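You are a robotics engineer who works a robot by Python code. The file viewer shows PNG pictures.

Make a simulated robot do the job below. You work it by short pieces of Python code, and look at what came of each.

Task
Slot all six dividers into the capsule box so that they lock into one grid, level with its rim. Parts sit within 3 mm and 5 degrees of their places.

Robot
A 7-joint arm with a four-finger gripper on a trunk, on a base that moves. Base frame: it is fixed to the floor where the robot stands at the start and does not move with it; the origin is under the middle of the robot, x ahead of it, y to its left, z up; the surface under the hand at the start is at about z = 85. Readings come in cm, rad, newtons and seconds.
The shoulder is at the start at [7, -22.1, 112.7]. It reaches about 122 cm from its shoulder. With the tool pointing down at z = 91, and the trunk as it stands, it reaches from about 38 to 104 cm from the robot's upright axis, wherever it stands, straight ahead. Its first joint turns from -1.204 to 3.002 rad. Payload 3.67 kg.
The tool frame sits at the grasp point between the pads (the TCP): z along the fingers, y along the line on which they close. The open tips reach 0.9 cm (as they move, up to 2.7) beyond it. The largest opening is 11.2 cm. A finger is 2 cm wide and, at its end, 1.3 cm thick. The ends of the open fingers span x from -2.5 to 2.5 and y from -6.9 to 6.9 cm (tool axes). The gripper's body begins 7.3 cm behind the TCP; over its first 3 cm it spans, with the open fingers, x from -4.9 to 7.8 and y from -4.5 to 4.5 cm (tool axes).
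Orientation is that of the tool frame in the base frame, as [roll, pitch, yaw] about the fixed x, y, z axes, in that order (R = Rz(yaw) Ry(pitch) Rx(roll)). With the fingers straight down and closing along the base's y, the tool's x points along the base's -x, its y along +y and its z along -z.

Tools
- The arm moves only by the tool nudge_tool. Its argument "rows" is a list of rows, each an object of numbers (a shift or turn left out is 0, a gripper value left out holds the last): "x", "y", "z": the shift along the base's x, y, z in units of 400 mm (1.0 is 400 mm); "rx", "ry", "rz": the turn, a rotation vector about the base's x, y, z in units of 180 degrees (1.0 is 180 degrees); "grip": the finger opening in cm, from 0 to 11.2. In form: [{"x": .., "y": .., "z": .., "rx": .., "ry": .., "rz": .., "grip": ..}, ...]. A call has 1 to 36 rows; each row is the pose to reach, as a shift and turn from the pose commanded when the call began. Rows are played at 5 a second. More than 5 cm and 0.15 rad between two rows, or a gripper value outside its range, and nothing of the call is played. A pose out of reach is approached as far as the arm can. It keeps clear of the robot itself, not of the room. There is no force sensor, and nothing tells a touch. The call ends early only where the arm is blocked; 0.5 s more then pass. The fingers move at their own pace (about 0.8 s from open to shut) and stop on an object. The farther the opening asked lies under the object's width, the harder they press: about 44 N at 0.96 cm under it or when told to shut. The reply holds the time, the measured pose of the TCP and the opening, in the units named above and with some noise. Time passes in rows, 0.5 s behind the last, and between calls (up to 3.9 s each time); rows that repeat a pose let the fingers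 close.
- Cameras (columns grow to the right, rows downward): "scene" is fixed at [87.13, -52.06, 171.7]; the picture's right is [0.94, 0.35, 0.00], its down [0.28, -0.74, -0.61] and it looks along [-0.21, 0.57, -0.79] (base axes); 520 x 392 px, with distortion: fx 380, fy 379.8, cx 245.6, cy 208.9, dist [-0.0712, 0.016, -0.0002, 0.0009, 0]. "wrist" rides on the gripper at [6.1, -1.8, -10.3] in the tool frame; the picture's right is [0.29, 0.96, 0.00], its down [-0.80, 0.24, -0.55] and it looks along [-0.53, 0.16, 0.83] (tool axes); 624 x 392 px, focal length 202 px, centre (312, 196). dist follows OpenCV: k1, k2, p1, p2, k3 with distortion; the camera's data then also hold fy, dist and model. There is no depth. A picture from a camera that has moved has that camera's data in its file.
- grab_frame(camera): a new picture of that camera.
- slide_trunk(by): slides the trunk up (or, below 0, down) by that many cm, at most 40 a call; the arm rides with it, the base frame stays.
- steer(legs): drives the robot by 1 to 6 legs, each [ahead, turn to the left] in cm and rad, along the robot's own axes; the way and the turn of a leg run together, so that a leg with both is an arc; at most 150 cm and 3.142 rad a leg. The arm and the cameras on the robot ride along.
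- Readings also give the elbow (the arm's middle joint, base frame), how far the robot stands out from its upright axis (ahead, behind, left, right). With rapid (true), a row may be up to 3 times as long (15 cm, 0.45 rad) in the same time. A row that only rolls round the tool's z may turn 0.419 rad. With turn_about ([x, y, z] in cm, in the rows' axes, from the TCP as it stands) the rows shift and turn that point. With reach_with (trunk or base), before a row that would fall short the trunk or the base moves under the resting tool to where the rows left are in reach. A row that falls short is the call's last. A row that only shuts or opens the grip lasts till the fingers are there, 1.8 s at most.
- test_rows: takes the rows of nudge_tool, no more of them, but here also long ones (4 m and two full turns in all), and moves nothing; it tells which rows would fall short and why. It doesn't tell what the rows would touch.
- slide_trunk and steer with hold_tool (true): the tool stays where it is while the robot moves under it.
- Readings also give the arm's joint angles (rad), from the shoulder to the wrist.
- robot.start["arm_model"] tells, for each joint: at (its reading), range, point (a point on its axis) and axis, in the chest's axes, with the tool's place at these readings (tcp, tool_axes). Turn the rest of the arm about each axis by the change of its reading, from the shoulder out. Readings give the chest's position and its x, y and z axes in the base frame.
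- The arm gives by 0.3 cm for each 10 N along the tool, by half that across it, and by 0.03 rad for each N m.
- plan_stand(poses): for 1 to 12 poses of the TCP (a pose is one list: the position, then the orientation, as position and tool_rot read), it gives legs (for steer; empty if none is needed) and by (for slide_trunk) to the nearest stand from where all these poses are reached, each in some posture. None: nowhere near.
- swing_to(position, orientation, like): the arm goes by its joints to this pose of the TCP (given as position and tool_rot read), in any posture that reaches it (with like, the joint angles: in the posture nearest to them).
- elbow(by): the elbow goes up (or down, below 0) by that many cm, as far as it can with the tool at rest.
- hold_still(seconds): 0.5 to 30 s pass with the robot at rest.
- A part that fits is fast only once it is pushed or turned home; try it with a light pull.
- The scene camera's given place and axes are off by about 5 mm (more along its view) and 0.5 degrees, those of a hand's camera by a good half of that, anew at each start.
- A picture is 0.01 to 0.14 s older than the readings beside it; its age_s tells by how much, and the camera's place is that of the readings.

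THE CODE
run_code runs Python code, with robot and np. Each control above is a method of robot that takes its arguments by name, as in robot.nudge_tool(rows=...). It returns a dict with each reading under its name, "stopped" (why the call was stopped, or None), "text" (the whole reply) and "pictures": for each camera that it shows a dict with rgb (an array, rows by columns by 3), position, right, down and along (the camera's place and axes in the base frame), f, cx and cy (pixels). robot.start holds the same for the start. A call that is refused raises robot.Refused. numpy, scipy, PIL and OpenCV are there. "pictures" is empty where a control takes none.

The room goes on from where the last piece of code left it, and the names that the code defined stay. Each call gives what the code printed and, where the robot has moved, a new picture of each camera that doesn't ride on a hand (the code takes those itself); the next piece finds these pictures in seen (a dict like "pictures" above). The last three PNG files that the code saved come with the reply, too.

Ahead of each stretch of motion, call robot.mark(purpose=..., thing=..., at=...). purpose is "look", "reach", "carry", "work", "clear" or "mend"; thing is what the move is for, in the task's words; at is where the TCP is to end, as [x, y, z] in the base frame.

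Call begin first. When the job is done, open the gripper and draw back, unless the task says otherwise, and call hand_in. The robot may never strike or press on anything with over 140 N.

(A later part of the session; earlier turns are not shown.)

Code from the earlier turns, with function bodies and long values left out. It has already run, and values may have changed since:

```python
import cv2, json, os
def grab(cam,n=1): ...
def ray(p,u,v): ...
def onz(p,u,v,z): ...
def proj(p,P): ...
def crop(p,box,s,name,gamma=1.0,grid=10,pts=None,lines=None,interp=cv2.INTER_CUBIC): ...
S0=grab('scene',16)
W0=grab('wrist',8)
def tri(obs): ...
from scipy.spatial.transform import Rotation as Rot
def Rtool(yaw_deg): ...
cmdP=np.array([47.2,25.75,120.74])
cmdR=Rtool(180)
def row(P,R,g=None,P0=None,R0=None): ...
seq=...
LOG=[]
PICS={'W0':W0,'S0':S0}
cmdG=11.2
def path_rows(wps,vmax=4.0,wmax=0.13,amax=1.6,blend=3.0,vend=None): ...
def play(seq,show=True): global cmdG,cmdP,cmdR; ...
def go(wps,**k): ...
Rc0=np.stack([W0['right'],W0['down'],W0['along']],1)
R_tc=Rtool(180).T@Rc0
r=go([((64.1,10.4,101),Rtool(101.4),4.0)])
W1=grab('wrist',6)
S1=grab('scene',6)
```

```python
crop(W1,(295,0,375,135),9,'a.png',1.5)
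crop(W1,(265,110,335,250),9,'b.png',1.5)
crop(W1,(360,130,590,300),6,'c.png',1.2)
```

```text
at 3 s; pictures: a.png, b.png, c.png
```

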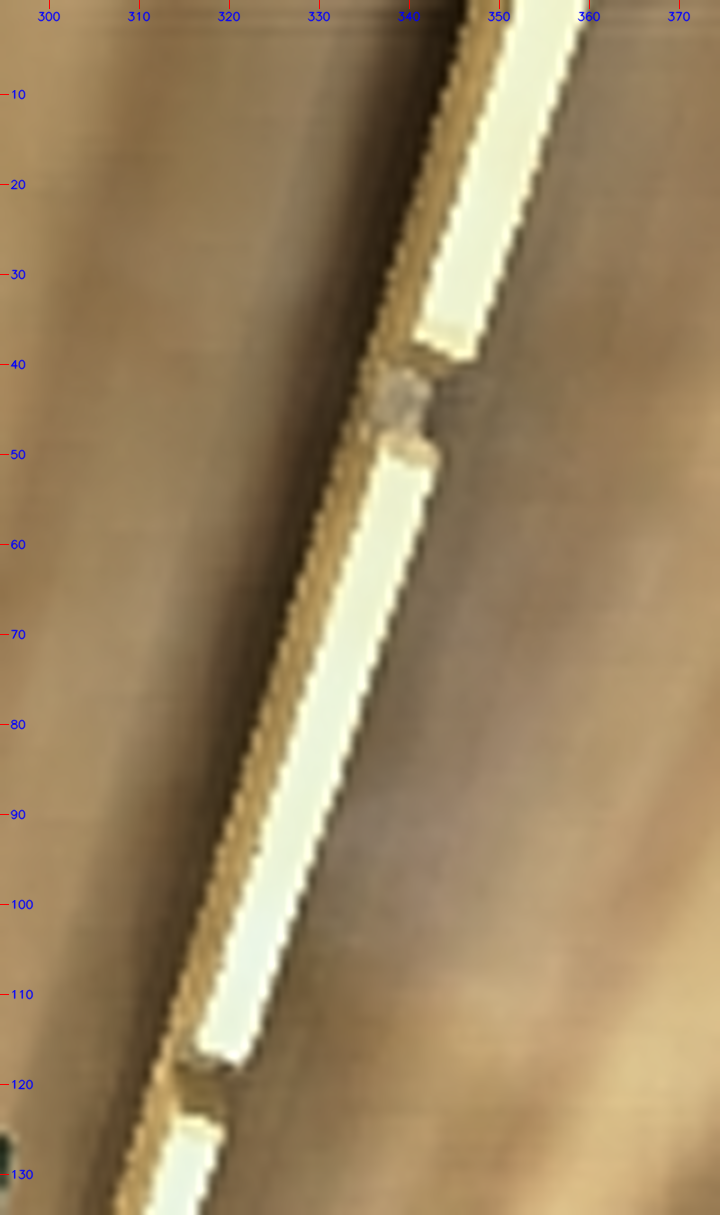

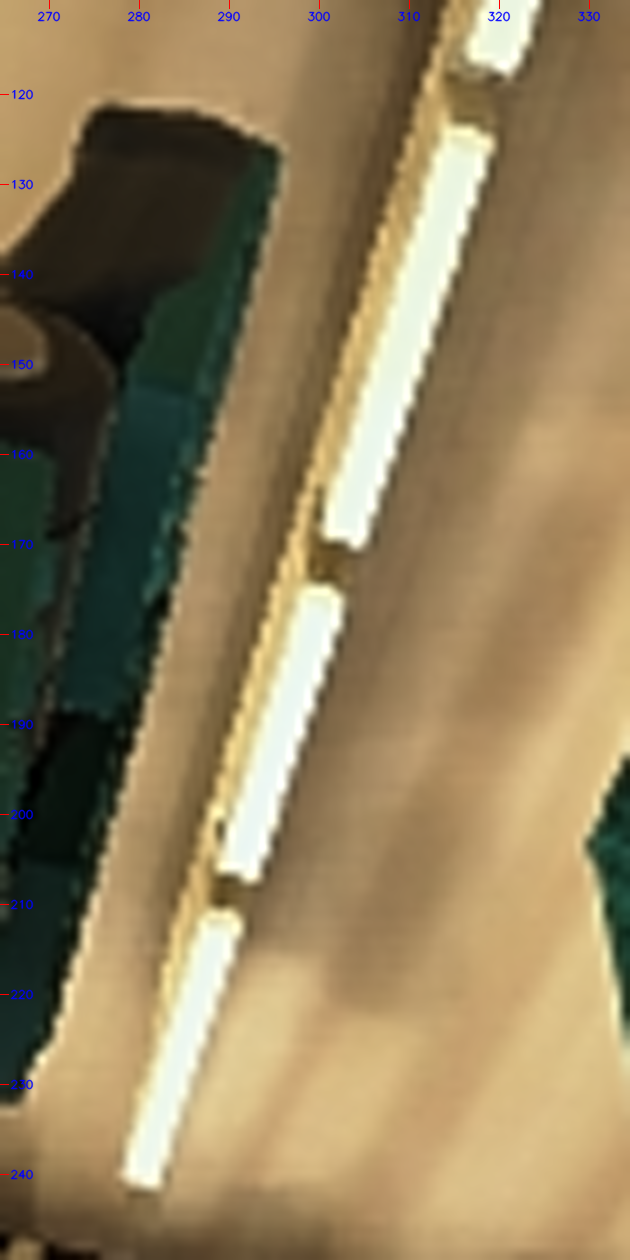

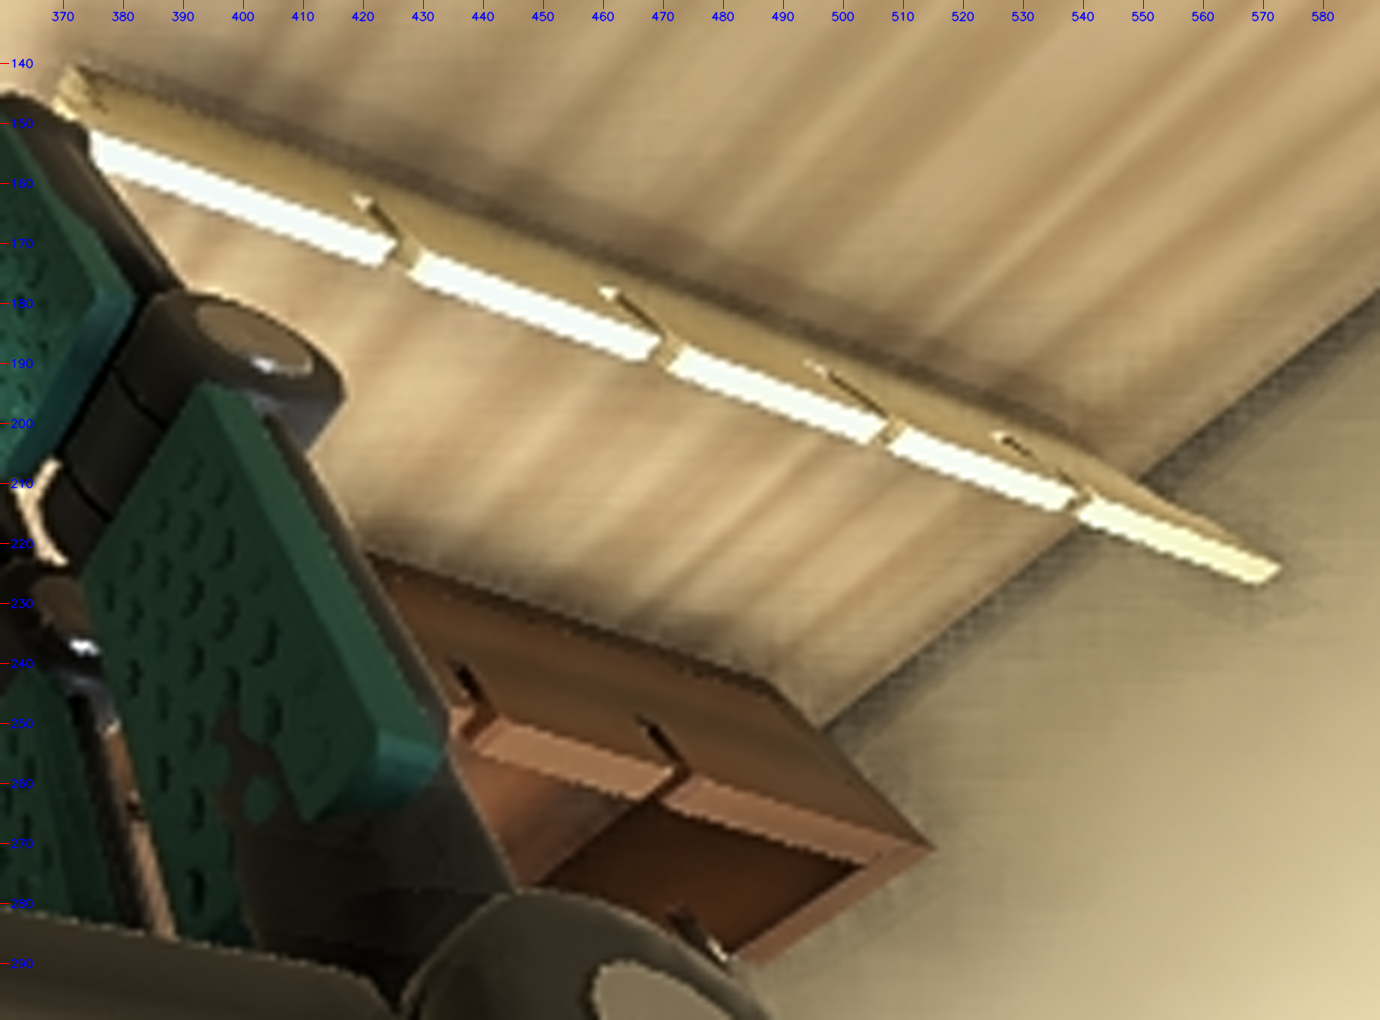

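```python
np.set_printoptions(precision=2,suppress=True,linewidth=150)
def along(p,uvs,z):
    P=np.array([onz(p,*uv,z) for uv in uvs]); d=P[-1]-P[0]; d/=np.linalg.norm(d); s=(P-P[0])@d
    return s,np.diff(s),np.degrees(np.arctan2(d[1],d[0]))
print('A s',*along(S0,[(270.2,197.3),(297,201.7),(321,205.6),(343.9,209.6),(365.2,213.0),(388.7,216.7)],91))
print('B s',*along(S0,[(254.2,154.5),(250.2,173.2),(246.8,190.5),(243.2,208.3),(239.6,225.6),(235.8,245)],91))
print('box L',*along(S0,[(304,228),(300.7,248.8),(297.2,269),(293,292.5),(288.3,319.5),(283.3,353.8)],91.5))
print('box R',*along(S0,[(383.7,242.6),(382.7,264.5),(382,285.8),(381.5,310.5),(380.7,339),(380.5,375)],91.5))
print('box F',*along(S0,[(301.6,230),(327.6,234.2),(351.6,238.9),(386,245)],91.5))
print('box N',*along(S0,[(280.9,351),(312.2,357),(342.2,363.3),(383,372)],91.5))
print('B w',*along(W1,[(342.4,43.3),(317.8,120.8),(301.5,172.7),(290.4,209.5),(280.2,241.3)],91))
print('A w',*along(W1,[(426.2,172.3),(470,188.2),(507.3,201.7),(539.3,213.6),(570.5,225.5)],91))
print('s1 w0',*along(W0,[(41,101),(76,105.7)],88.5))
```

```text
A s [ 0.    7.39 13.92 20.09 25.77 31.99] [7.39 6.53 6.17 5.68 6.22] 8.33771713466675
B s [ 0.    7.77 14.39 20.71 26.44 32.42] [7.77 6.62 6.32 5.73 5.98] -78.64134011574036
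box L [ 0.    6.39 12.15 18.38 24.97 32.54] [6.39 5.77 6.23 6.58 7.58] -82.42742610258199
box R [ 0.    6.45 12.24 18.44 25.04 32.58] [6.45 5.79 6.2  6.59 7.54] -82.83332442398967
box F [ 0.    6.63 12.71 21.3 ] [6.63 6.08 8.6 ] 7.848223575003718
box N [ 0.    6.54 12.73 21.05] [6.54 6.2  8.32] 7.999884558877466
B w [ 0.    6.28 12.15 17.57 23.53] [6.28 5.87 5.42 5.96] -79.20449581422073
A w [ 0.    6.18 11.96 17.41 23.23] [6.18 5.78 5.45 5.82] 7.981110160748613
s1 w0 [0.   6.27] [6.27] 98.92673362205299
at 3 s; pictures: none, as the robot has not moved
```

```python
from scipy.optimize import least_squares
t_tc=np.array([6.1,-1.8,-10.3])
t_tc_est=Rtool(180).T@(W0['position']-np.array([47.2,25.75,120.74])); print('mount from start',t_tc_est)
u_,_,vt_=np.linalg.svd(R_tc); R_tc=u_@vt_
def camR(p):
    R=np.stack([p['right'],p['down'],p['along']],1); u,_,vt=np.linalg.svd(R); return u@vt
def toolpose(p):
    R=camR(p)@R_tc.T; return np.array(p['position'])-R@t_tc,R
for p in (W0,W1):
    P,R=toolpose(p); print(P,Rot.from_matrix(R).as_euler('xyz',degrees=True))
def corr(p,he,sc,dp=None):
    q=dict(p); R=camR(p)
    if 'dist' in p:
        q['position']=np.array(p['position'])+sc[:3]; R=R@Rot.from_rotvec(np.radians(sc[3:6])).as_matrix()
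    else:
        Rt=R@R_tc.T
        q['position']=np.array(p['position'])+Rt@he[:3]; R=R@Rot.from_rotvec(np.radians(he[3:6])).as_matrix()
        q['cx']=311.5;q['cy']=195.5
        if dp is not None:
            q['position']=q['position']+dp[:3]; R=Rot.from_rotvec(np.radians(dp[3:6])).as_matrix()@R
    q['right'],q['down'],q['along']=R.T
    return q
OBS={'B0':{'W0':(292.5,166.5),'S0':(254.2,154.5)},
'Bn1':{'W0':(258.8,164.3),'S0':(250.2,173.2),'W1':(342.4,43.3)},
'Bn2':{'W0':(228,161.2),'S0':(246.8,190.5),'W1':(317.8,120.8)},
'Bn3':{'S0':(243.2,208.3),'W1':(301.5,172.7)},
'Bn4':{'S0':(239.6,225.6),'W1':(290.4,209.5)},
'B1':{'S0':(235.8,245),'W1':(280.2,241.3)},
'A0':{'W0':(225,186.5),'S0':(270.2,197.3)},
'An1':{'W0':(228,211),'S0':(297,201.7),'W1':(426.2,172.3)},
'An2':{'W0':(229.7,230),'S0':(321,205.6),'W1':(470,188.2)},
'An3':{'S0':(343.9,209.6),'W1':(507.3,201.7)},
'An4':{'S0':(365.2,213.0),'W1':(539.3,213.6)},
'A1':{'S0':(388.7,216.7),'W1':(570.5,225.5)},
'FR':{'S0':(386,243),'W1':(515,270.7)},
'NL':{'W0':(48.7,200.5),'S0':(280.5,353.4)},'NR':{'W0':(88,258.5),'S0':(383,375.5)},
's3b':{'W0':(13,159.5),'S0':(231,351)},'s4b':{'W0':(30.5,183.7),'S0':(259,357.3)},'s1a':{'W0':(98.5,116.5),'S0':(202.6,254.5)}}
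names=list(OBS); X0=np.array([tri([(PICS[k],*uv) for k,uv in OBS[n].items()])[0] for n in names])
grp=lambda n:0 if n[0] in 'AB' else (2 if n[0]=='s' else 1)
def res(x):
    he,sc,zs,X=x[:6],x[6:12],x[12:15],x[15:].reshape(-1,2); r=[he[:3]/0.3,he[3:]/0.3,sc[:3]/0.6,sc[3:]/0.5]
    C={k:corr(PICS[k],he,sc) for k in ('W0','W1','S0')}
    for n,xy in zip(names,X):
        for k,uv in OBS[n].items(): r.append((proj(C[k],[*xy,zs[grp(n)]])[0]-uv)/0.5)
    return np.concatenate(r)
s=least_squares(res,np.r_[np.zeros(12),91,91.5,91.5,X0[:,:2].ravel()])
cov=np.linalg.inv(s.jac.T@s.jac); print('rms',np.sqrt(np.mean(s.fun**2)))
print(s.x[:15]);print(np.sqrt(np.diag(cov))[:17])
for n,xy in zip(names,s.x[15:].reshape(-1,2)):print(n,xy)
HE,SC=s.x[:6],s.x[6:12]
```

```text
mount from start [  6.23  -1.74 -10.39]
[ 47.07  25.81 120.83] [180.   0. 180.]
[ 64.07  10.43 101.01] [179.98  -0.04 101.36]
rms 0.38563398949267363
[-0.19 -0.22  0.06  0.1   0.31  0.   -0.02 -0.29  0.26 -0.64  0.08  0.22 89.75 91.06 90.93]
[0.14 0.12 0.28 0.19 0.15 0.2  0.43 0.48 0.46 0.23 0.22 0.24 0.36 0.36 0.36 0.15 0.15]
B0 [61.2  25.63]
Bn1 [62.74 18.23]
Bn2 [63.99 11.69]
Bn3 [65.18  5.57]
Bn4 [66.32 -0.06]
B1 [67.49 -6.15]
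A0 [70.87 11.5 ]
An1 [78.25 12.62]
An2 [84.79 13.57]
An3 [90.93 14.45]
An4 [96.67 15.27]
A1 [102.87  16.12]
FR [103.05   6.59]
NL [ 86.   -28.35]
NR [107.05 -25.61]
s3b [ 76.02 -31.48]
s4b [ 81.98 -30.64]
s1a [ 61.06 -11.98]
at 3 s; pictures: none, as the robot has not moved
```

```python
robot.mark(purpose='reach',thing='first long divider',at=[64.58,8.63,90.4])
r=go([((64.58,8.63,96),Rtool(101.2),3.0),((64.58,8.63,90.4),Rtool(101.2),3.0)],vmax=3,amax=1.2)
W2=grab('wrist',4); S2=grab('scene',4); PICS.update(W2=W2,S2=S2)
P,R=toolpose(W2); print(P,Rot.from_matrix(R).as_euler('xyz',degrees=True))
crop(W2,(0,0,624,392),2.4,'a.png',grid=20)
crop(W2,(260,0,420,260),5,'b.png',1.2)
crop(S2,(210,130,290,260),9,'c.png',1.0)
```

```text
6 rows; stopped None | cmd [64.58  8.63 90.4 ] yaw 101.2 | pos [64.63, 8.71, 90.44] [-3.14, 0.002, 1.769] w 3.11 t 5.0 []
[64.49  8.58 90.47] [-179.9    -0.1   101.53]
at 5 s; pictures: scene, a.png, b.png, c.png
```

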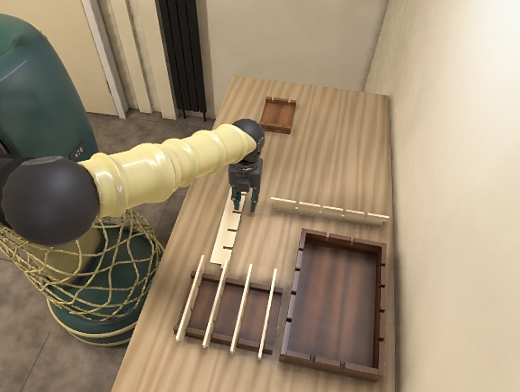

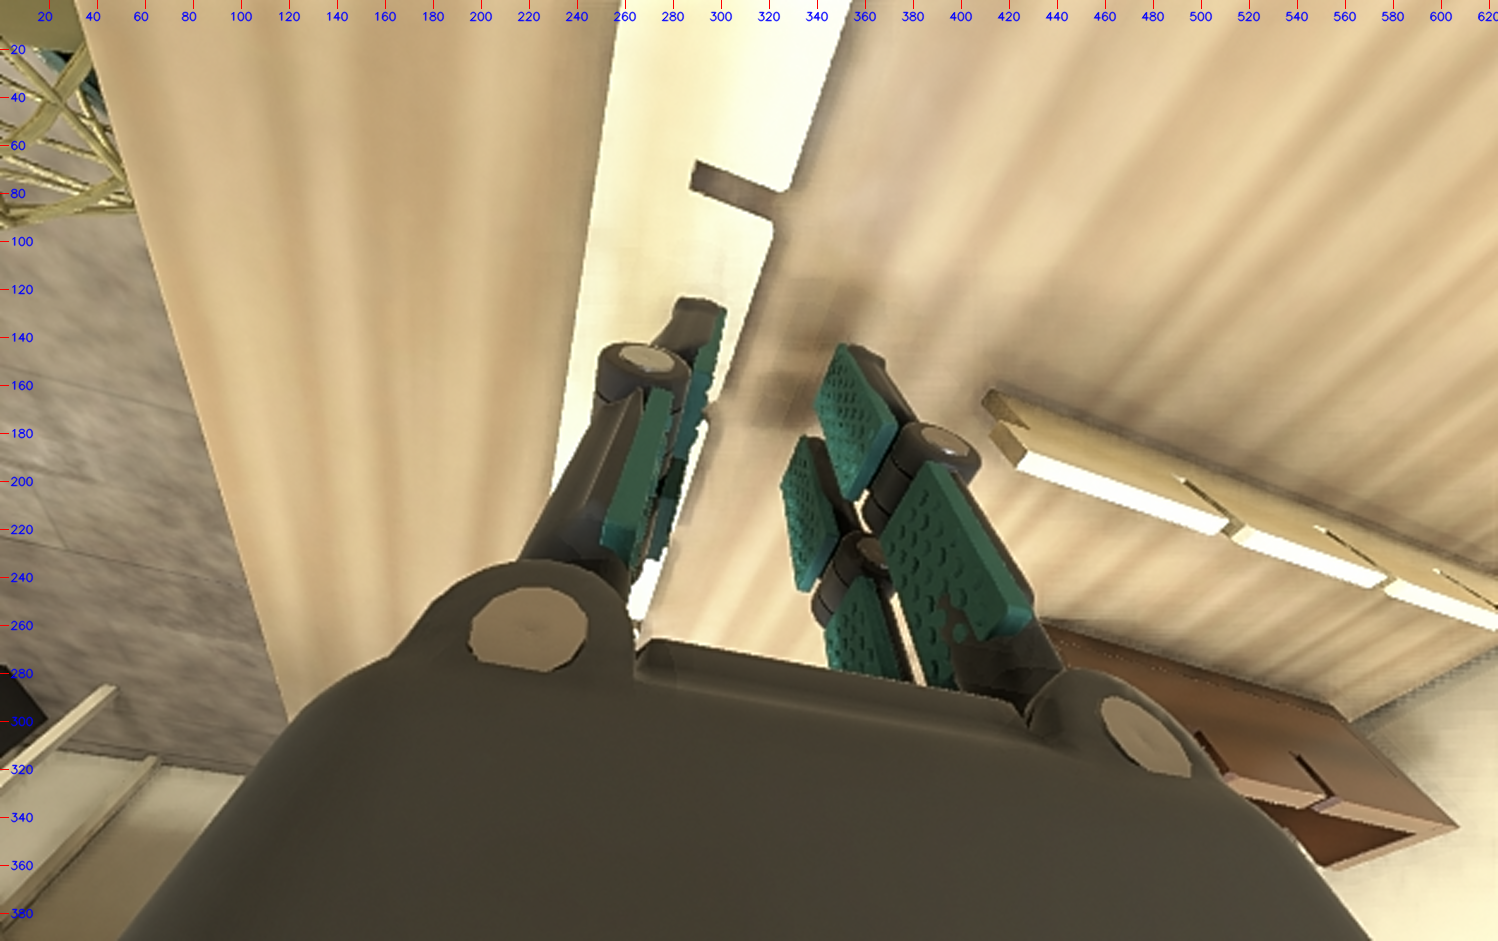

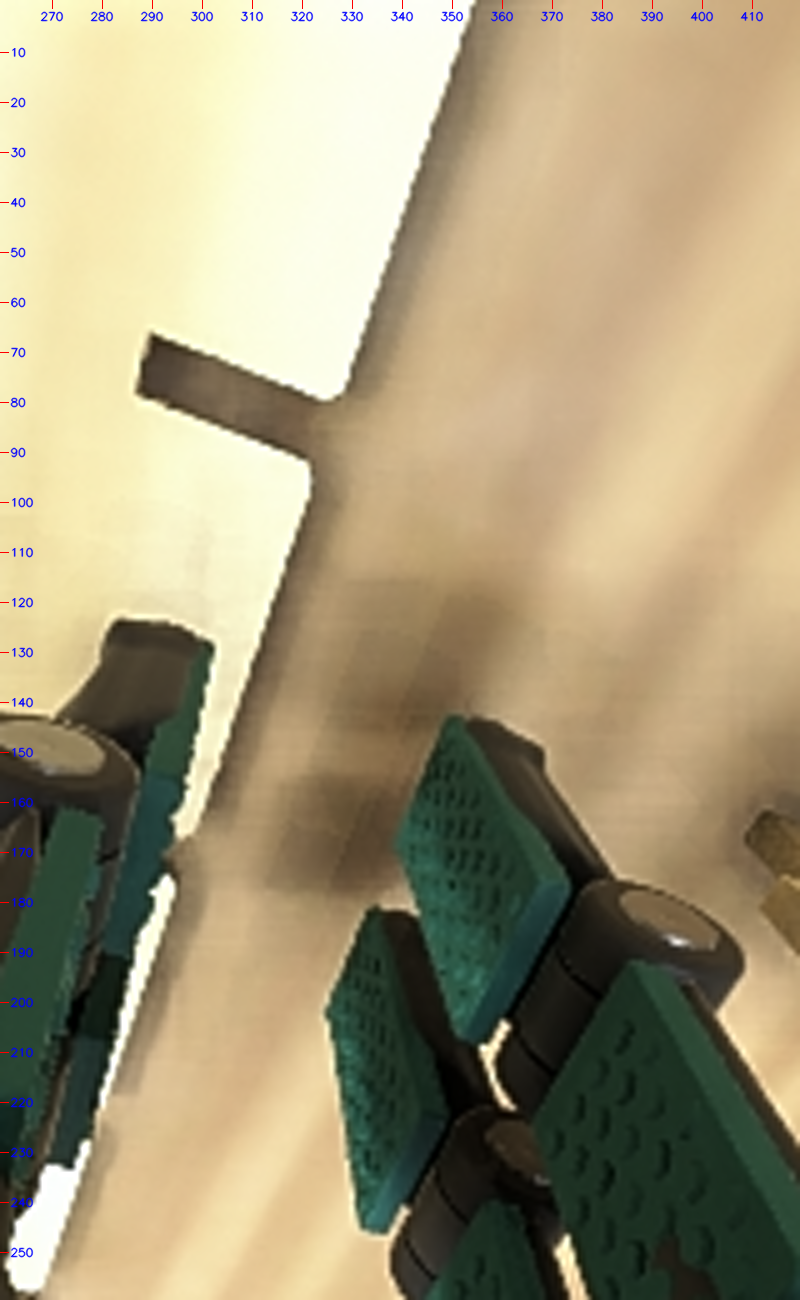

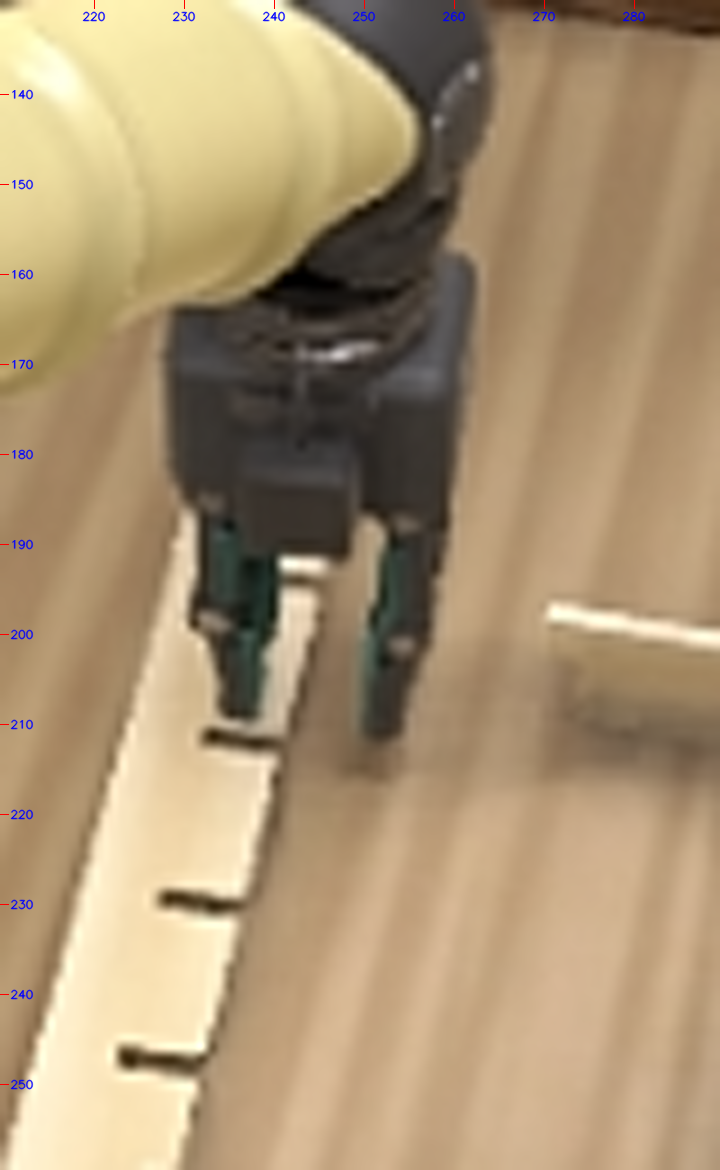

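```python
print(LOG[-1][3]['text'])
c2=corr(W2,HE,SC); cs=corr(S2,HE,SC)
for n,uv in dict(top0=(354,0),top1=(329,78),top2=(321.5,100),top3=(301,164),top4=(268,257),bot0=(257.5,0),bot1=(229.5,203),nb0=(289.6,66),nb1=(286.8,78),nt0=(323,79.7),nt1=(320.5,91.3),n3=(297,171)).items():
    print(n,onz(c2,*uv,85.6))
crop(S2,(195,170,265,280),12,'a.png',1.3)
crop(W2,(400,150,624,380),5,'b.png',1.0)
crop(S2,(245,85,310,145),12,'c.png',0.8)
```

```text
time_s: 5.0
position: [64.63, 8.71, 90.44]
tool_rot: [-3.14, 0.002, 1.769]
gripper_width: 3.11
joint angles: [2.042, 0.265, 1.023, 1.869, 1.936, 1.077, -0.387]
elbow: [53.31, -32.68, 134.07]
joints allow a turn about the tool's z of: [4.014, -2.618]
trunk travel left (down, up): [-57.5, 26.5]
robot x, y, heading: [0.29, -0.19, 0.001]
stands out: [69.9, 28.0, 30.0, 41.2]
chest position: [-0.04, -0.09, 112.73]
chest axes: [[1.0, -0.0001, -0.0003], [0.0001, 1.0, 0.0002], [0.0003, -0.0002, 1.0]]
top0 [62.11 17.55 85.6 ]
top1 [62.81 13.74 85.6 ]
top2 [63.03 12.38 85.6 ]
top3 [63.94  7.46 85.6 ]
top4 [65.78 -4.43 85.6 ]
bot0 [57.47 15.05 85.6 ]
bot1 [59.91  0.88 85.6 ]
nb0 [60.29 13.12 85.6 ]
nb1 [60.41 12.44 85.6 ]
nt0 [62.52 13.47 85.6 ]
nt1 [62.71 12.81 85.6 ]
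n3 [63.93  6.74 85.6 ]
at 5 s; pictures: a.png, b.png, c.png
```

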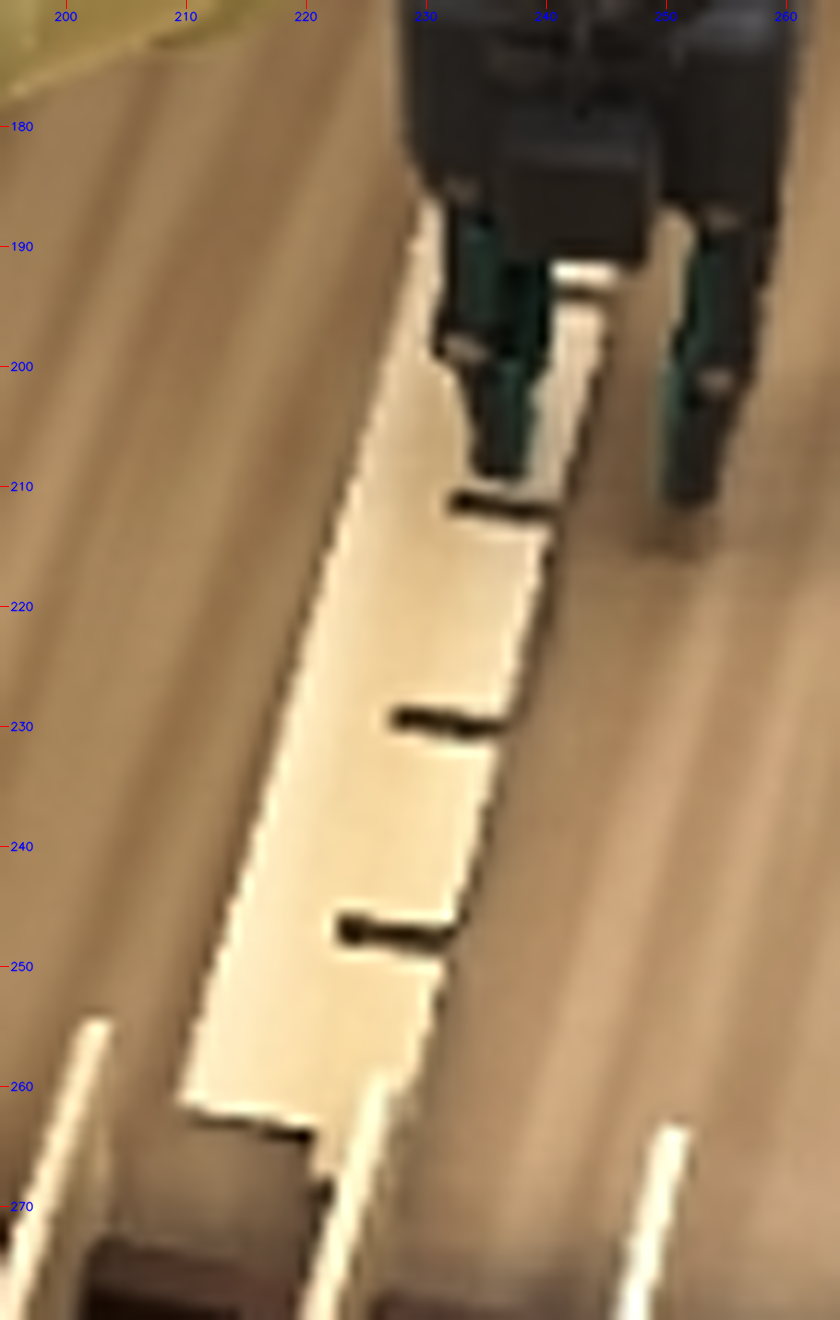

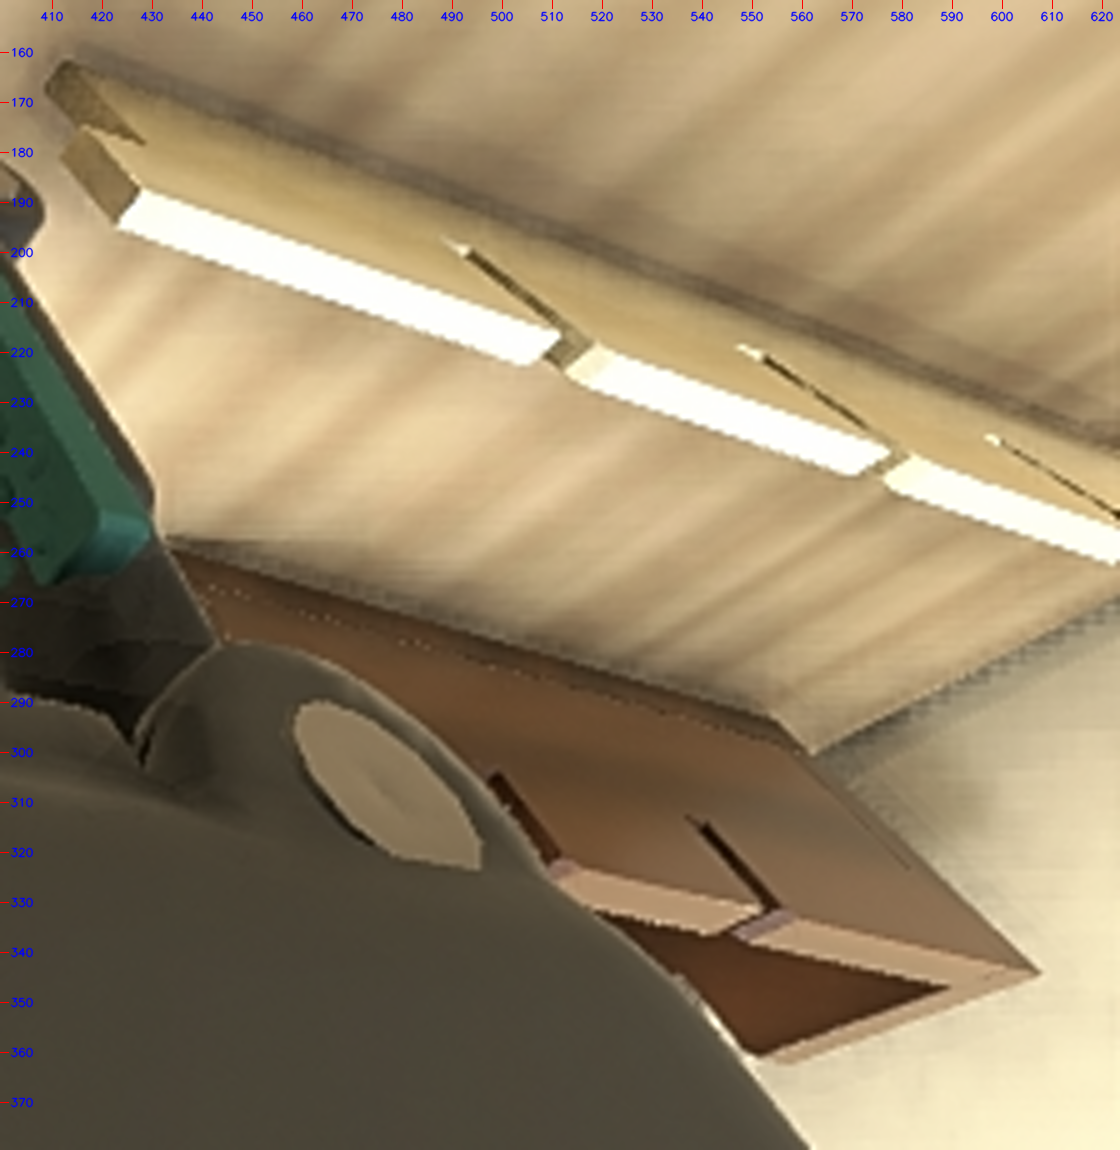

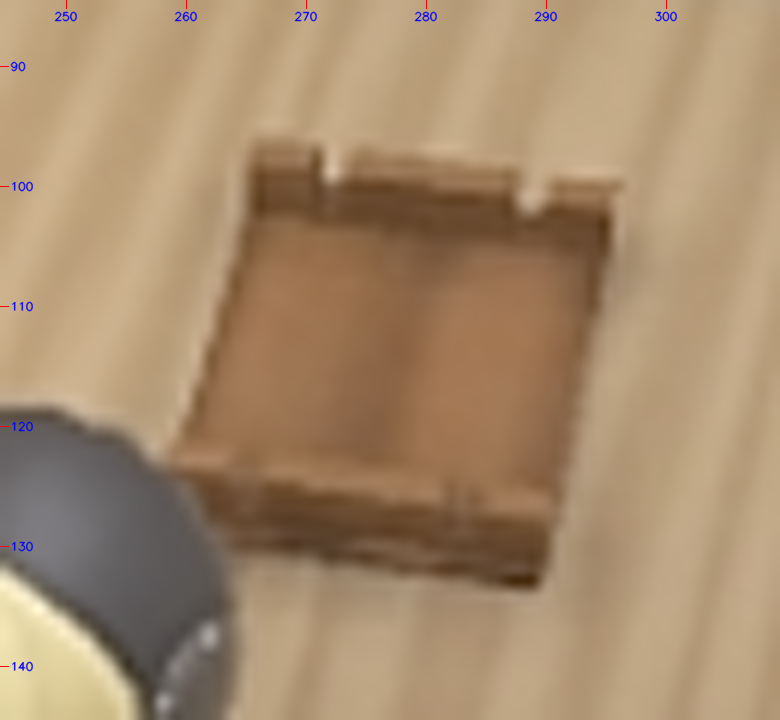

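```python
def edge_pts(p,a,b,n=None,w=3.0,pol=0,ch=None,minc=8):
    """subpixel edge points near the image segment a-b; pol: sign of the step along the normal (left of a->b is negative)"""
    im=p['rgb']; g=(im@np.array(ch if ch is not None else [1/3,1/3,1/3])).astype(np.float32)
    a=np.array(a,float);b=np.array(b,float);L=np.linalg.norm(b-a);d=(b-a)/L;nn=np.array([-d[1],d[0]])
    n=n or max(2,int(L/2.5)); ts=np.arange(-w-1.5,w+1.501,0.25); out=[]
    for s_ in (np.arange(n)+0.5)/n*L:
        c=a+d*s_
        G=c[None,None]+ts[None,:,None]*nn+np.linspace(-1,1,5)[:,None,None]*d*min(1,L/n/2)
        if G[...,0].min()<0 or G[...,1].min()<0 or G[...,0].max()>g.shape[1]-1 or G[...,1].max()>g.shape[0]-1: continue
        pr=cv2.remap(g,G[...,0].astype(np.float32),G[...,1].astype(np.float32),cv2.INTER_LINEAR).mean(0)
        gr=pr[4:]-pr[:-4]; tt=ts[2:-2]; sc=np.abs(gr) if pol==0 else gr*pol
        ok=np.abs(tt)<=w; i=np.argmax(np.where(ok,sc,-1e9))
        if sc[i]<minc: continue
        sg=gr*np.sign(gr[i]); lo,hi=max(i-4,0),min(i+5,len(gr)); ww=np.clip(sg[lo:hi]-0.3*sg[i],0,None)
        out.append(c+nn*(ww@tt[lo:hi])/ww.sum())
    return np.array(out).reshape(-1,2)
def linedist(c,A,B,uv):
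    """pixel distance of image points from the 3D line A-B"""
    if 'dist' in c:
        K=np.array([[c['f'],0,c['cx']],[0,c['fy'],c['cy']],[0,0,1]]); xy=cv2.undistortPoints(uv.reshape(-1,1,2).astype(float),K,np.array(c['dist'],float))[:,0]
    else: xy=(uv-[c['cx'],c['cy']])/c['f']
    n=np.cross(np.array(A)-c['position'],np.array(B)-c['position']); l=np.array([n@c['right'],n@c['down'],n@c['along']]); l/=np.hypot(l[0],l[1])
    return (xy@l[:2]+l[2])*c['f']
TE={'W0':edge_pts(W0,(10,24),(500,111),n=40,w=4),'W1':edge_pts(W1,(157,110),(166,255),n=20,w=4),'W2':edge_pts(W2,(57,100),(116,290),n=20,w=4),'S0':edge_pts(S0,(230,86),(116,382),n=40,w=5)}
OBS['A0']['W2']=(425.5,191.1);OBS['An1']['W2']=(514.3,221.5);OBS['An2']['W2']=(578.3,243.5);OBS['FR']['W2']=(608,344)
OBS['tFR']={'W2':(555,293),'W1':(488,243.5)}
OBS['tNL']={'W0':(68.5,189.7),'S0':(278.5,360.5)}
OBS['tA']={'W2':(413,161.5),'W1':(372.3,140.5),'W0':(233.3,181.3)}
OBS['fn1']={'W2':(288.2,72),'S2':None}; del OBS['fn1']
names=list(OBS); X0=np.array([tri([(PICS[k],*uv) for k,uv in OBS[n].items()])[0] for n in names])
grp=lambda n:0 if n[0] in 'AB' else (2 if n[0]=='s' else (3 if n[0]=='t' else 1))
def res(x):
    he,sc,zs,te,dp,X=x[:6],x[6:12],x[12:16],x[16:18],x[18:36].reshape(3,6),x[36:].reshape(-1,2); r=[he[:3]/0.3,he[3:]/0.3,sc[:3]/0.6,sc[3:]/0.5,(dp[:,:3]/0.05).ravel(),(dp[:,3:]/0.1).ravel()]
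    C={k:corr(PICS[k],he,sc,dp[i] if i<3 else None) for i,k in enumerate(('W0','W1','W2','S0'))}
    for n,xy in zip(names,X):
        for k,uv in OBS[n].items(): r.append((proj(C[k],[*xy,zs[grp(n)]])[0]-uv)/0.5)
    for k,uv in TE.items():
        d=linedist(C[k],[te[0],-40,zs[3]],[te[1],60,zs[3]],uv); r.append(np.tanh(d/1.5)*1.5/1.2)
    # middle between the finger tips
    r.append((proj(C['W2'],toolpose(W2)[0]+dp[2,:3]+toolpose(W2)[1]@[2.5,0,2.6])[0]-[326,136])/[1,3])
    return np.concatenate(r)
s=least_squares(res,np.r_[HE,SC,89.8,90.8,90.8,85,53.6,38.6,np.zeros(18),X0[:,:2].ravel()])
cov=np.linalg.inv(s.jac.T@s.jac); print('rms',np.sqrt(np.mean(s.fun**2)))
print(s.x[:18]);print(np.sqrt(np.diag(cov))[:18]);print(s.x[18:36].reshape(3,6))
for n,xy in zip(names,s.x[36:].reshape(-1,2)):print(n,xy)
HE,SC=s.x[:6],s.x[6:12]; ZT=s.x[15]; TEx=s.x[16:18]
c2=corr(W2,HE,SC,s.x[30:36]); cs=corr(S2,HE,SC)
for n,uv in dict(top0=(354,0),top1=(329,78),top2=(321.5,100),top3=(301,164),top4=(268,257),bot0=(257.5,0),bot1=(229.5,203),nb0=(289.6,66),nb1=(286.8,78),n3=(297,171)).items():
    print(n,onz(c2,*uv,ZT+0.6))
for n,uv in dict(sh0=(209.4,261.3),sh1=(220.5,263.6),ear=(220.5,267.5),n4=(222.7,246.8),n4t=(232,248),n3=(227,229.2),n3t=(236.5,230.2),n2=(232,211.3),n2t=(240.7,212.2),b=(229.7,187),t=(244.8,196)).items():
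    print('S',n,onz(cs,*uv,ZT+0.6))
for uv in [(265.5,96),(296,99.5),(258.5,123),(290,126.5)]: print('rack',onz(cs,*uv,ZT+2.5))
```

```text
rms 0.6686333541870887
[-0.06 -0.29  0.17 -0.07  0.24 -0.01  0.57 -0.96  0.94 -0.63 -0.1   0.16 89.56 90.76 90.44 84.94 53.12 38.28]
[0.1  0.07 0.26 0.13 0.14 0.19 0.37 0.36 0.37 0.2  0.19 0.22 0.29 0.29 0.29 0.29 0.21 0.24]
[[ 0.03 -0.01 -0.04  0.18  0.01  0.02]
 [ 0.01 -0.01  0.08 -0.03  0.01  0.01]
 [-0.05  0.03 -0.04 -0.01  0.14 -0.01]]
B0 [61.23 25.67]
Bn1 [62.7  18.28]
Bn2 [63.96 11.68]
Bn3 [65.16  5.49]
Bn4 [66.32 -0.22]
B1 [67.52 -6.41]
A0 [70.99 11.44]
An1 [78.44 12.58]
An2 [85.   13.54]
An3 [91.16 14.44]
An4 [96.96 15.27]
A1 [103.21  16.11]
FR [103.59   6.51]
NL [ 86.34 -28.68]
NR [107.62 -25.95]
s3b [ 76.27 -31.88]
s4b [ 82.29 -31.04]
s1a [ 61.13 -12.18]
tFR [103.25   6.54]
tNL [ 86.42 -29.04]
tA [72.06 11.97]
top0 [61.94 17.63 85.54]
top1 [62.64 13.83 85.54]
top2 [62.86 12.48 85.54]
top3 [63.75  7.59 85.54]
top4 [65.58 -4.3  85.54]
bot0 [57.32 15.14 85.54]
bot1 [59.73  1.01 85.54]
nb0 [60.13 13.22 85.54]
nb1 [60.24 12.54 85.54]
n3 [63.74  6.87 85.54]
S sh0 [ 61.91 -11.07  85.54]
S sh1 [ 64.89 -10.69  85.54]
S ear [ 65.32 -11.75  85.54]
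S n4 [63.5  -5.8  85.54]
S n4t [65.97 -5.29 85.54]
S n3 [62.47 -0.16 85.54]
S n3t [65.05  0.44 85.54]
S n2 [61.52  6.04 85.54]
S n2t [63.96  6.59 85.54]
S b [57.56 14.24 85.54]
S t [63.01 12.54 85.54]
rack [54.41 57.47 87.44]
rack [65.36 59.33 87.44]
rack [56.88 42.5  87.44]
rack [67.4  44.46 87.44]
at 5 s; pictures: none, as the robot has not moved
```

```python
ea=np.arctan2(100,TEx[1]-TEx[0]); EY=np.degrees(ea); print('edge direction',EY)
eu=np.array([np.cos(ea),np.sin(ea),0]); en=np.array([np.sin(ea),-np.cos(ea),0])  # along the edge (+y), into the table
def edgeP(y): return np.array([TEx[0]+(y+40)/100*(TEx[1]-TEx[0]),y,85.])
def Rpitch(yaw,deg): # tool tipped from straight down toward the table's inside
    return Rot.from_rotvec(-eu*np.radians(deg)).as_matrix()@Rtool(yaw)
print(Rpitch(EY-180,90))
def test(seq):
    rows=[];
    for P,R in seq: rows.append(row(P,R))
    return robot.test_rows(rows=rows)['text']
for y in (-30,-20,-10,0,15):
  for pit in (90,70):
    E=edgeP(y); Rg=Rpitch(EY-180,pit); zax=Rg[:,2]
    G=E-en*2.6+[0,0,0.3]
    seq=[((61.8,3.4,88),Rtool(99.5)),((60,5,97),Rtool(99.5)),(E+[0,0,12],Rtool(10)),(E+[0,0,12],Rtool(EY-180)),(E+[0,0,3],Rtool(EY-180)),(E-en*4+[0,0,7],Rpitch(EY-180,30)),(G-zax*4,Rg),(G,Rg),(G+[0,0,12],Rpitch(EY-180,45)),((70,-10,102),Rtool(-82.5)),((97,-10,101),Rtool(-82.5))]
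    print(y,pit,test(seq))
```

```text
edge direction 98.43864528158748
[[ 0.15 -0.    0.99]
 [-0.99  0.    0.15]
 [-0.   -1.   -0.  ]]
-30 90 would fall short: row 4, 5, 6, 7, 8, 9, 10 (row 4: joint 7 at its end (1 is at the shoulder); short by 0.0 cm and 0.768 rad; another posture of the arm reaches the last pose; with reach_with the robot looks for a place from which the rows are in reach)
-30 70 would fall short: row 4, 5, 6, 7, 8, 9, 10, 11 (row 4: joint 7 at its end (1 is at the shoulder); short by 0.0 cm and 0.768 rad; another posture of the arm reaches the last pose; with reach_with the robot looks for a place from which the rows are in reach)
-20 90 would fall short: row 4, 5, 6, 7, 8, 9, 10 (row 4: joint 7 at its end (1 is at the shoulder); short by 0.0 cm and 0.524 rad; another posture of the arm reaches the last pose; with reach_with the robot looks for a place from which the rows are in reach)
-20 70 would fall short: row 4, 5, 6, 7, 8, 9, 10 (row 4: joint 7 at its end (1 is at the shoulder); short by 0.0 cm and 0.524 rad; another posture of the arm reaches the last pose; with reach_with the robot looks for a place from which the rows are in reach)
-10 90 would fall short: row 4, 5, 6, 7, 8, 9, 10, 11 (row 4: joint 7 at its end (1 is at the shoulder); short by 0.0 cm and 0.262 rad; another posture of the arm reaches the last pose; with reach_with the robot looks for a place from which the rows are in reach)
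-10 70 would fall short: row 4, 5, 6, 7, 8, 9, 10, 11 (row 4: joint 7 at its end (1 is at the shoulder); short by 0.0 cm and 0.262 rad; another posture of the arm reaches the last pose; with reach_with the robot looks for a place from which the rows are in reach)
0 90 would fall short: row 4, 5, 6, 7, 8, 9, 10, 11 (row 4: joint 7 at its end (1 is at the shoulder); short by 0.0 cm and 0.07 rad; another posture of the arm reaches the last pose; with reach_with the robot looks for a place from which the rows are in reach)
0 70 would fall short: row 4, 5, 6, 7, 8, 9, 10, 11 (row 4: joint 7 at its end (1 is at the shoulder); short by 0.0 cm and 0.07 rad; another posture of the arm reaches the last pose; with reach_with the robot looks for a place from which the rows are in reach)
15 90 would fall short: row 7, 8, 9, 10, 11 (row 7: the arm would meet the robot's body; short by 2.8 cm and 0.559 rad; another posture of the arm reaches the last pose; with reach_with the robot looks for a place from which the rows are in reach)
15 70 would fall short: row 7, 10, 11 (row 7: the arm would meet the robot's body; short by 0.8 cm and 0.087 rad; another posture of the arm reaches the last pose; with reach_with the robot looks for a place from which the rows are in reach)
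at 5 s; pictures: scene
```

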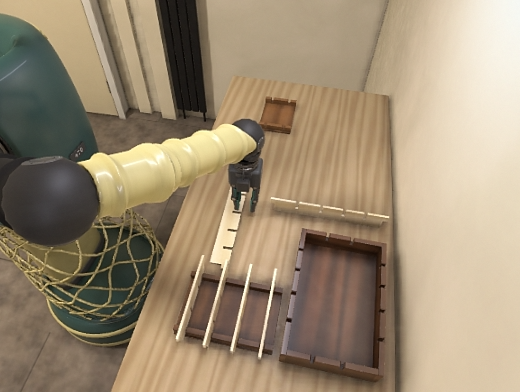

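```python
print(test([((61.8,3.4,88),Rtool(99.5)),((60,5,97),Rtool(99.5)),((75,0,101),Rtool(10)),((97,-10,101),Rtool(-82.5)),((97,-10,91),Rtool(-82.5))]))
for y in (5,10,15,20,25,30):
  for pit in (90,75,60):
    E=edgeP(y); Rg=Rpitch(EY-180,pit); zax=Rg[:,2]
    G=E-en*2.6+[0,0,0.3]
    seq=[((61.8,3.4,88),Rtool(99.5)),((60,5,97),Rtool(99.5)),(E+[0,0,9],Rtool(10)),(E+[0,0,6],Rtool(EY-180)),(E+[0,0,3],Rtool(EY-180)),(E-en*4+[0,0,6],Rpitch(EY-180,30)),(G-zax*3,Rg),(G,Rg),(G+en*6+[0,0,12],Rpitch(EY-180,35)),((70,5,102),Rtool(-82.5)),((97,-10,101),Rtool(-82.5))]
    print(y,pit,test(seq)[:150])
```

```text
would fall short: row 4, 5 (row 4: joint 7 at its end (1 is at the shoulder); short by 5.4 cm and 1.03 rad; another posture of the arm reaches the last pose; with reach_with the robot looks for a place from which the rows are in reach)
5 90 would fall short: row 5, 6, 7, 8, 9, 10, 11 (row 5: joint 7 at its end (1 is at the shoulder); short by 2.3 cm and 0.017 rad; another posture of the a
5 75 would fall short: row 5, 6, 7, 8, 9, 10, 11 (row 5: joint 7 at its end (1 is at the shoulder); short by 2.3 cm and 0.017 rad; another posture of the a
5 60 would fall short: row 5, 6, 7, 8, 9, 10, 11 (row 5: joint 7 at its end (1 is at the shoulder); short by 2.3 cm and 0.017 rad; another posture of the a
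10 90 would fall short: row 7, 8, 9, 10, 11 (row 7: joint 4 at its end (1 is at the shoulder); short by 5.7 cm and 1.536 rad; another posture of the arm rea
10 75 would fall short: row 7, 8, 9, 10, 11 (row 7: joint 4 at its end (1 is at the shoulder); short by 5.0 cm and 1.152 rad; another posture of the arm rea
10 60 would fall short: row 7, 8, 9, 10, 11 (row 7: joint 4 at its end (1 is at the shoulder); short by 4.1 cm and 0.75 rad; another posture of the arm reac
15 90 would fall short: row 7, 8, 9, 10, 11 (row 7: the arm would meet the robot's body; short by 1.9 cm and 0.489 rad; another posture of the arm reaches t
15 75 would fall short: row 7, 10, 11 (row 7: the arm would meet the robot's body; short by 0.6 cm and 0.105 rad; another posture of the arm reaches the las
15 60 would fall short: row 10, 11 (row 10: joint 7 at its end (1 is at the shoulder); short by 13.8 cm and 0.489 rad; another posture of the arm reaches th
20 90 would fall short: row 7, 8, 9, 10, 11 (row 7: joint 2, 6 at its end (1 is at the shoulder); short by 2.0 cm and 0.506 rad; another posture of the arm 
20 75 would fall short: row 7, 8, 10, 11 (row 7: joint 2, 6 at its end (1 is at the shoulder); short by 0.6 cm and 0.087 rad; another posture of the arm rea
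20 60 would fall short: row 10, 11 (row 10: joint 7 at its end (1 is at the shoulder); short by 15.0 cm and 0.471 rad; another posture of the arm reaches th
25 90 would fall short: row 7, 8, 9, 10, 11 (row 7: joint 2, 6 at its end (1 is at the shoulder); short by 2.3 cm and 0.559 rad; another posture of the arm 
25 75 would fall short: row 7, 8, 10, 11 (row 7: joint 2, 6 at its end (1 is at the shoulder); short by 0.9 cm and 0.192 rad; another posture of the arm rea
25 60 would fall short: row 10, 11 (row 10: joint 7 at its end (1 is at the shoulder); short by 16.5 cm and 0.454 rad; another posture of the arm reaches th
30 90 would fall short: row 7, 8, 9, 10, 11 (row 7: joint 2, 6 at its end (1 is at the shoulder); short by 2.7 cm and 0.681 rad; another posture of the arm 
30 75 would fall short: row 7, 8, 10, 11 (row 7: joint 2, 6 at its end (1 is at the shoulder); short by 1.4 cm and 0.262 rad; another posture of the arm rea
30 60 would fall short: row 10, 11 (row 10: joint 7 at its end (1 is at the shoulder); short by 17.8 cm and 0.436 rad; another posture of the arm reaches th
at 5 s; pictures: scene
```

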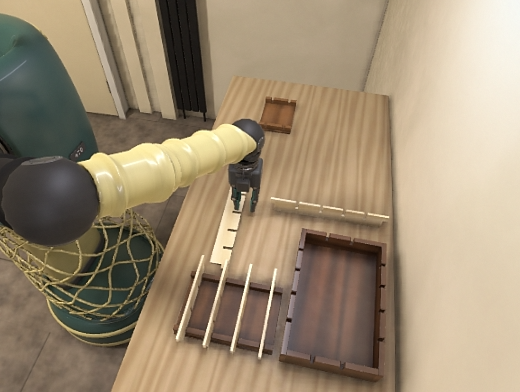

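```python
AM=robot.start['arm_model']; q0=np.array(AM['at']); PT=np.array(AM['point']); AX=np.array(AM['axis']); AX/=np.linalg.norm(AX,axis=1)[:,None]; RNG=np.array(AM['range'])
CH=np.array([-0.06,-0.05,112.7])
def fk(q,ch=CH):
    R=np.eye(3);t=np.zeros(3);pts=[]
    for i in range(7):
        pts.append(R@PT[i]+t+ch)
        Ri=Rot.from_rotvec(AX[i]*(q[i]-q0[i])).as_matrix()
        t=R@(PT[i]-Ri@PT[i])+t; R=R@Ri
    return R@np.array(AM['tcp'])+t+ch,R@np.array(AM['tool_axes']).T,np.array(pts)
qn=np.array(LOG[-1][3]['joint angles']); P,R,pts=fk(qn); print(P,R,pts)
def ik(P,R,qs,ch=CH,w=0.02):
    f=lambda q:np.r_[(fk(q,ch)[0]-P)/10,Rot.from_matrix(fk(q,ch)[1]@R.T).as_rotvec(),w*(q-qs)]
    return least_squares(f,qs).x
q=qn
for P,a in [((60,5,97),99.5),((75,0,101),55),((75,0,101),10),((85,-5,101),-40),((97,-10,101),-82.5)]:
    q=ik(np.array(P),Rtool(a),q); print(P,a,q,fk(q)[2][3])
for a in (97.5,50,10,-20,-50,-65,-82.5):
    print(a,test([((60,5,97),Rtool(99.5)),((97,-10,101),Rtool(97.5)),((97,-10,101),Rtool((97.5+a)/2)),((97,-10,101),Rtool(a))])[:140])
for a in (200,230,260,277.5):
    print(a,test([((60,5,97),Rtool(99.5)),((97,-10,101),Rtool(97.5)),((97,-10,101),Rtool((97.5+a)/2)),((97,-10,101),Rtool(a))])[:140])
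```

```text
[64.52  8.66 90.35] [[-0.2   0.98 -0.  ]
 [ 0.98  0.2  -0.  ]
 [-0.   -0.   -1.  ]] [[  6.92 -13.65 112.71]
 [  6.92 -22.19 112.71]
 [ 20.34 -26.27 119.55]
 [ 53.23 -32.78 134.18]
 [ 59.22 -19.54 128.02]
 [ 64.56   8.68 112.5 ]
 [ 64.55   8.67 107.  ]]
(60, 5, 97) 99.5 [ 2.16  0.36  1.06  2.01  1.99  1.12 -0.33] [ 49.36 -37.68 138.72]
(75, 0, 101) 55 [2.17 0.35 0.95 1.68 2.13 1.19 0.07] [ 49.17 -37.3  139.24]
(75, 0, 101) 10 [2.27 0.28 0.81 1.68 2.27 1.09 0.78] [ 47.41 -33.85 143.4 ]
(85, -5, 101) -40 [2.24 0.2  0.64 1.42 2.45 1.1  1.36] [ 48.93 -30.36 142.47]
(97, -10, 101) -82.5 [2.09 0.11 0.54 0.99 2.6  1.24 1.83] [ 53.45 -26.06 135.89]
97.5 every row is in reach
50 every row is in reach
10 every row is in reach
-20 every row is in reach
-50 every row is in reach
-65 every row is in reach
-82.5 would fall short: row 4 (row 4: joint 7 at its end (1 is at the shoulder); short by 0.0 cm and 1.187 rad; another posture of the arm reaches
200 every row is in reach
230 would fall short: row 4 (row 4: joint 7 at its end (1 is at the shoulder); short by 0.0 cm and 0.367 rad; another posture of the arm reaches
260 would fall short: row 4 (row 4: joint 7 at its end (1 is at the shoulder); short by 0.0 cm and 0.873 rad; another posture of the arm reaches
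277.5 would fall short: row 4 (row 4: joint 7 at its end (1 is at the shoulder); short by 0.0 cm and 1.169 rad; another posture of the arm reaches
at 5 s; pictures: scene
```

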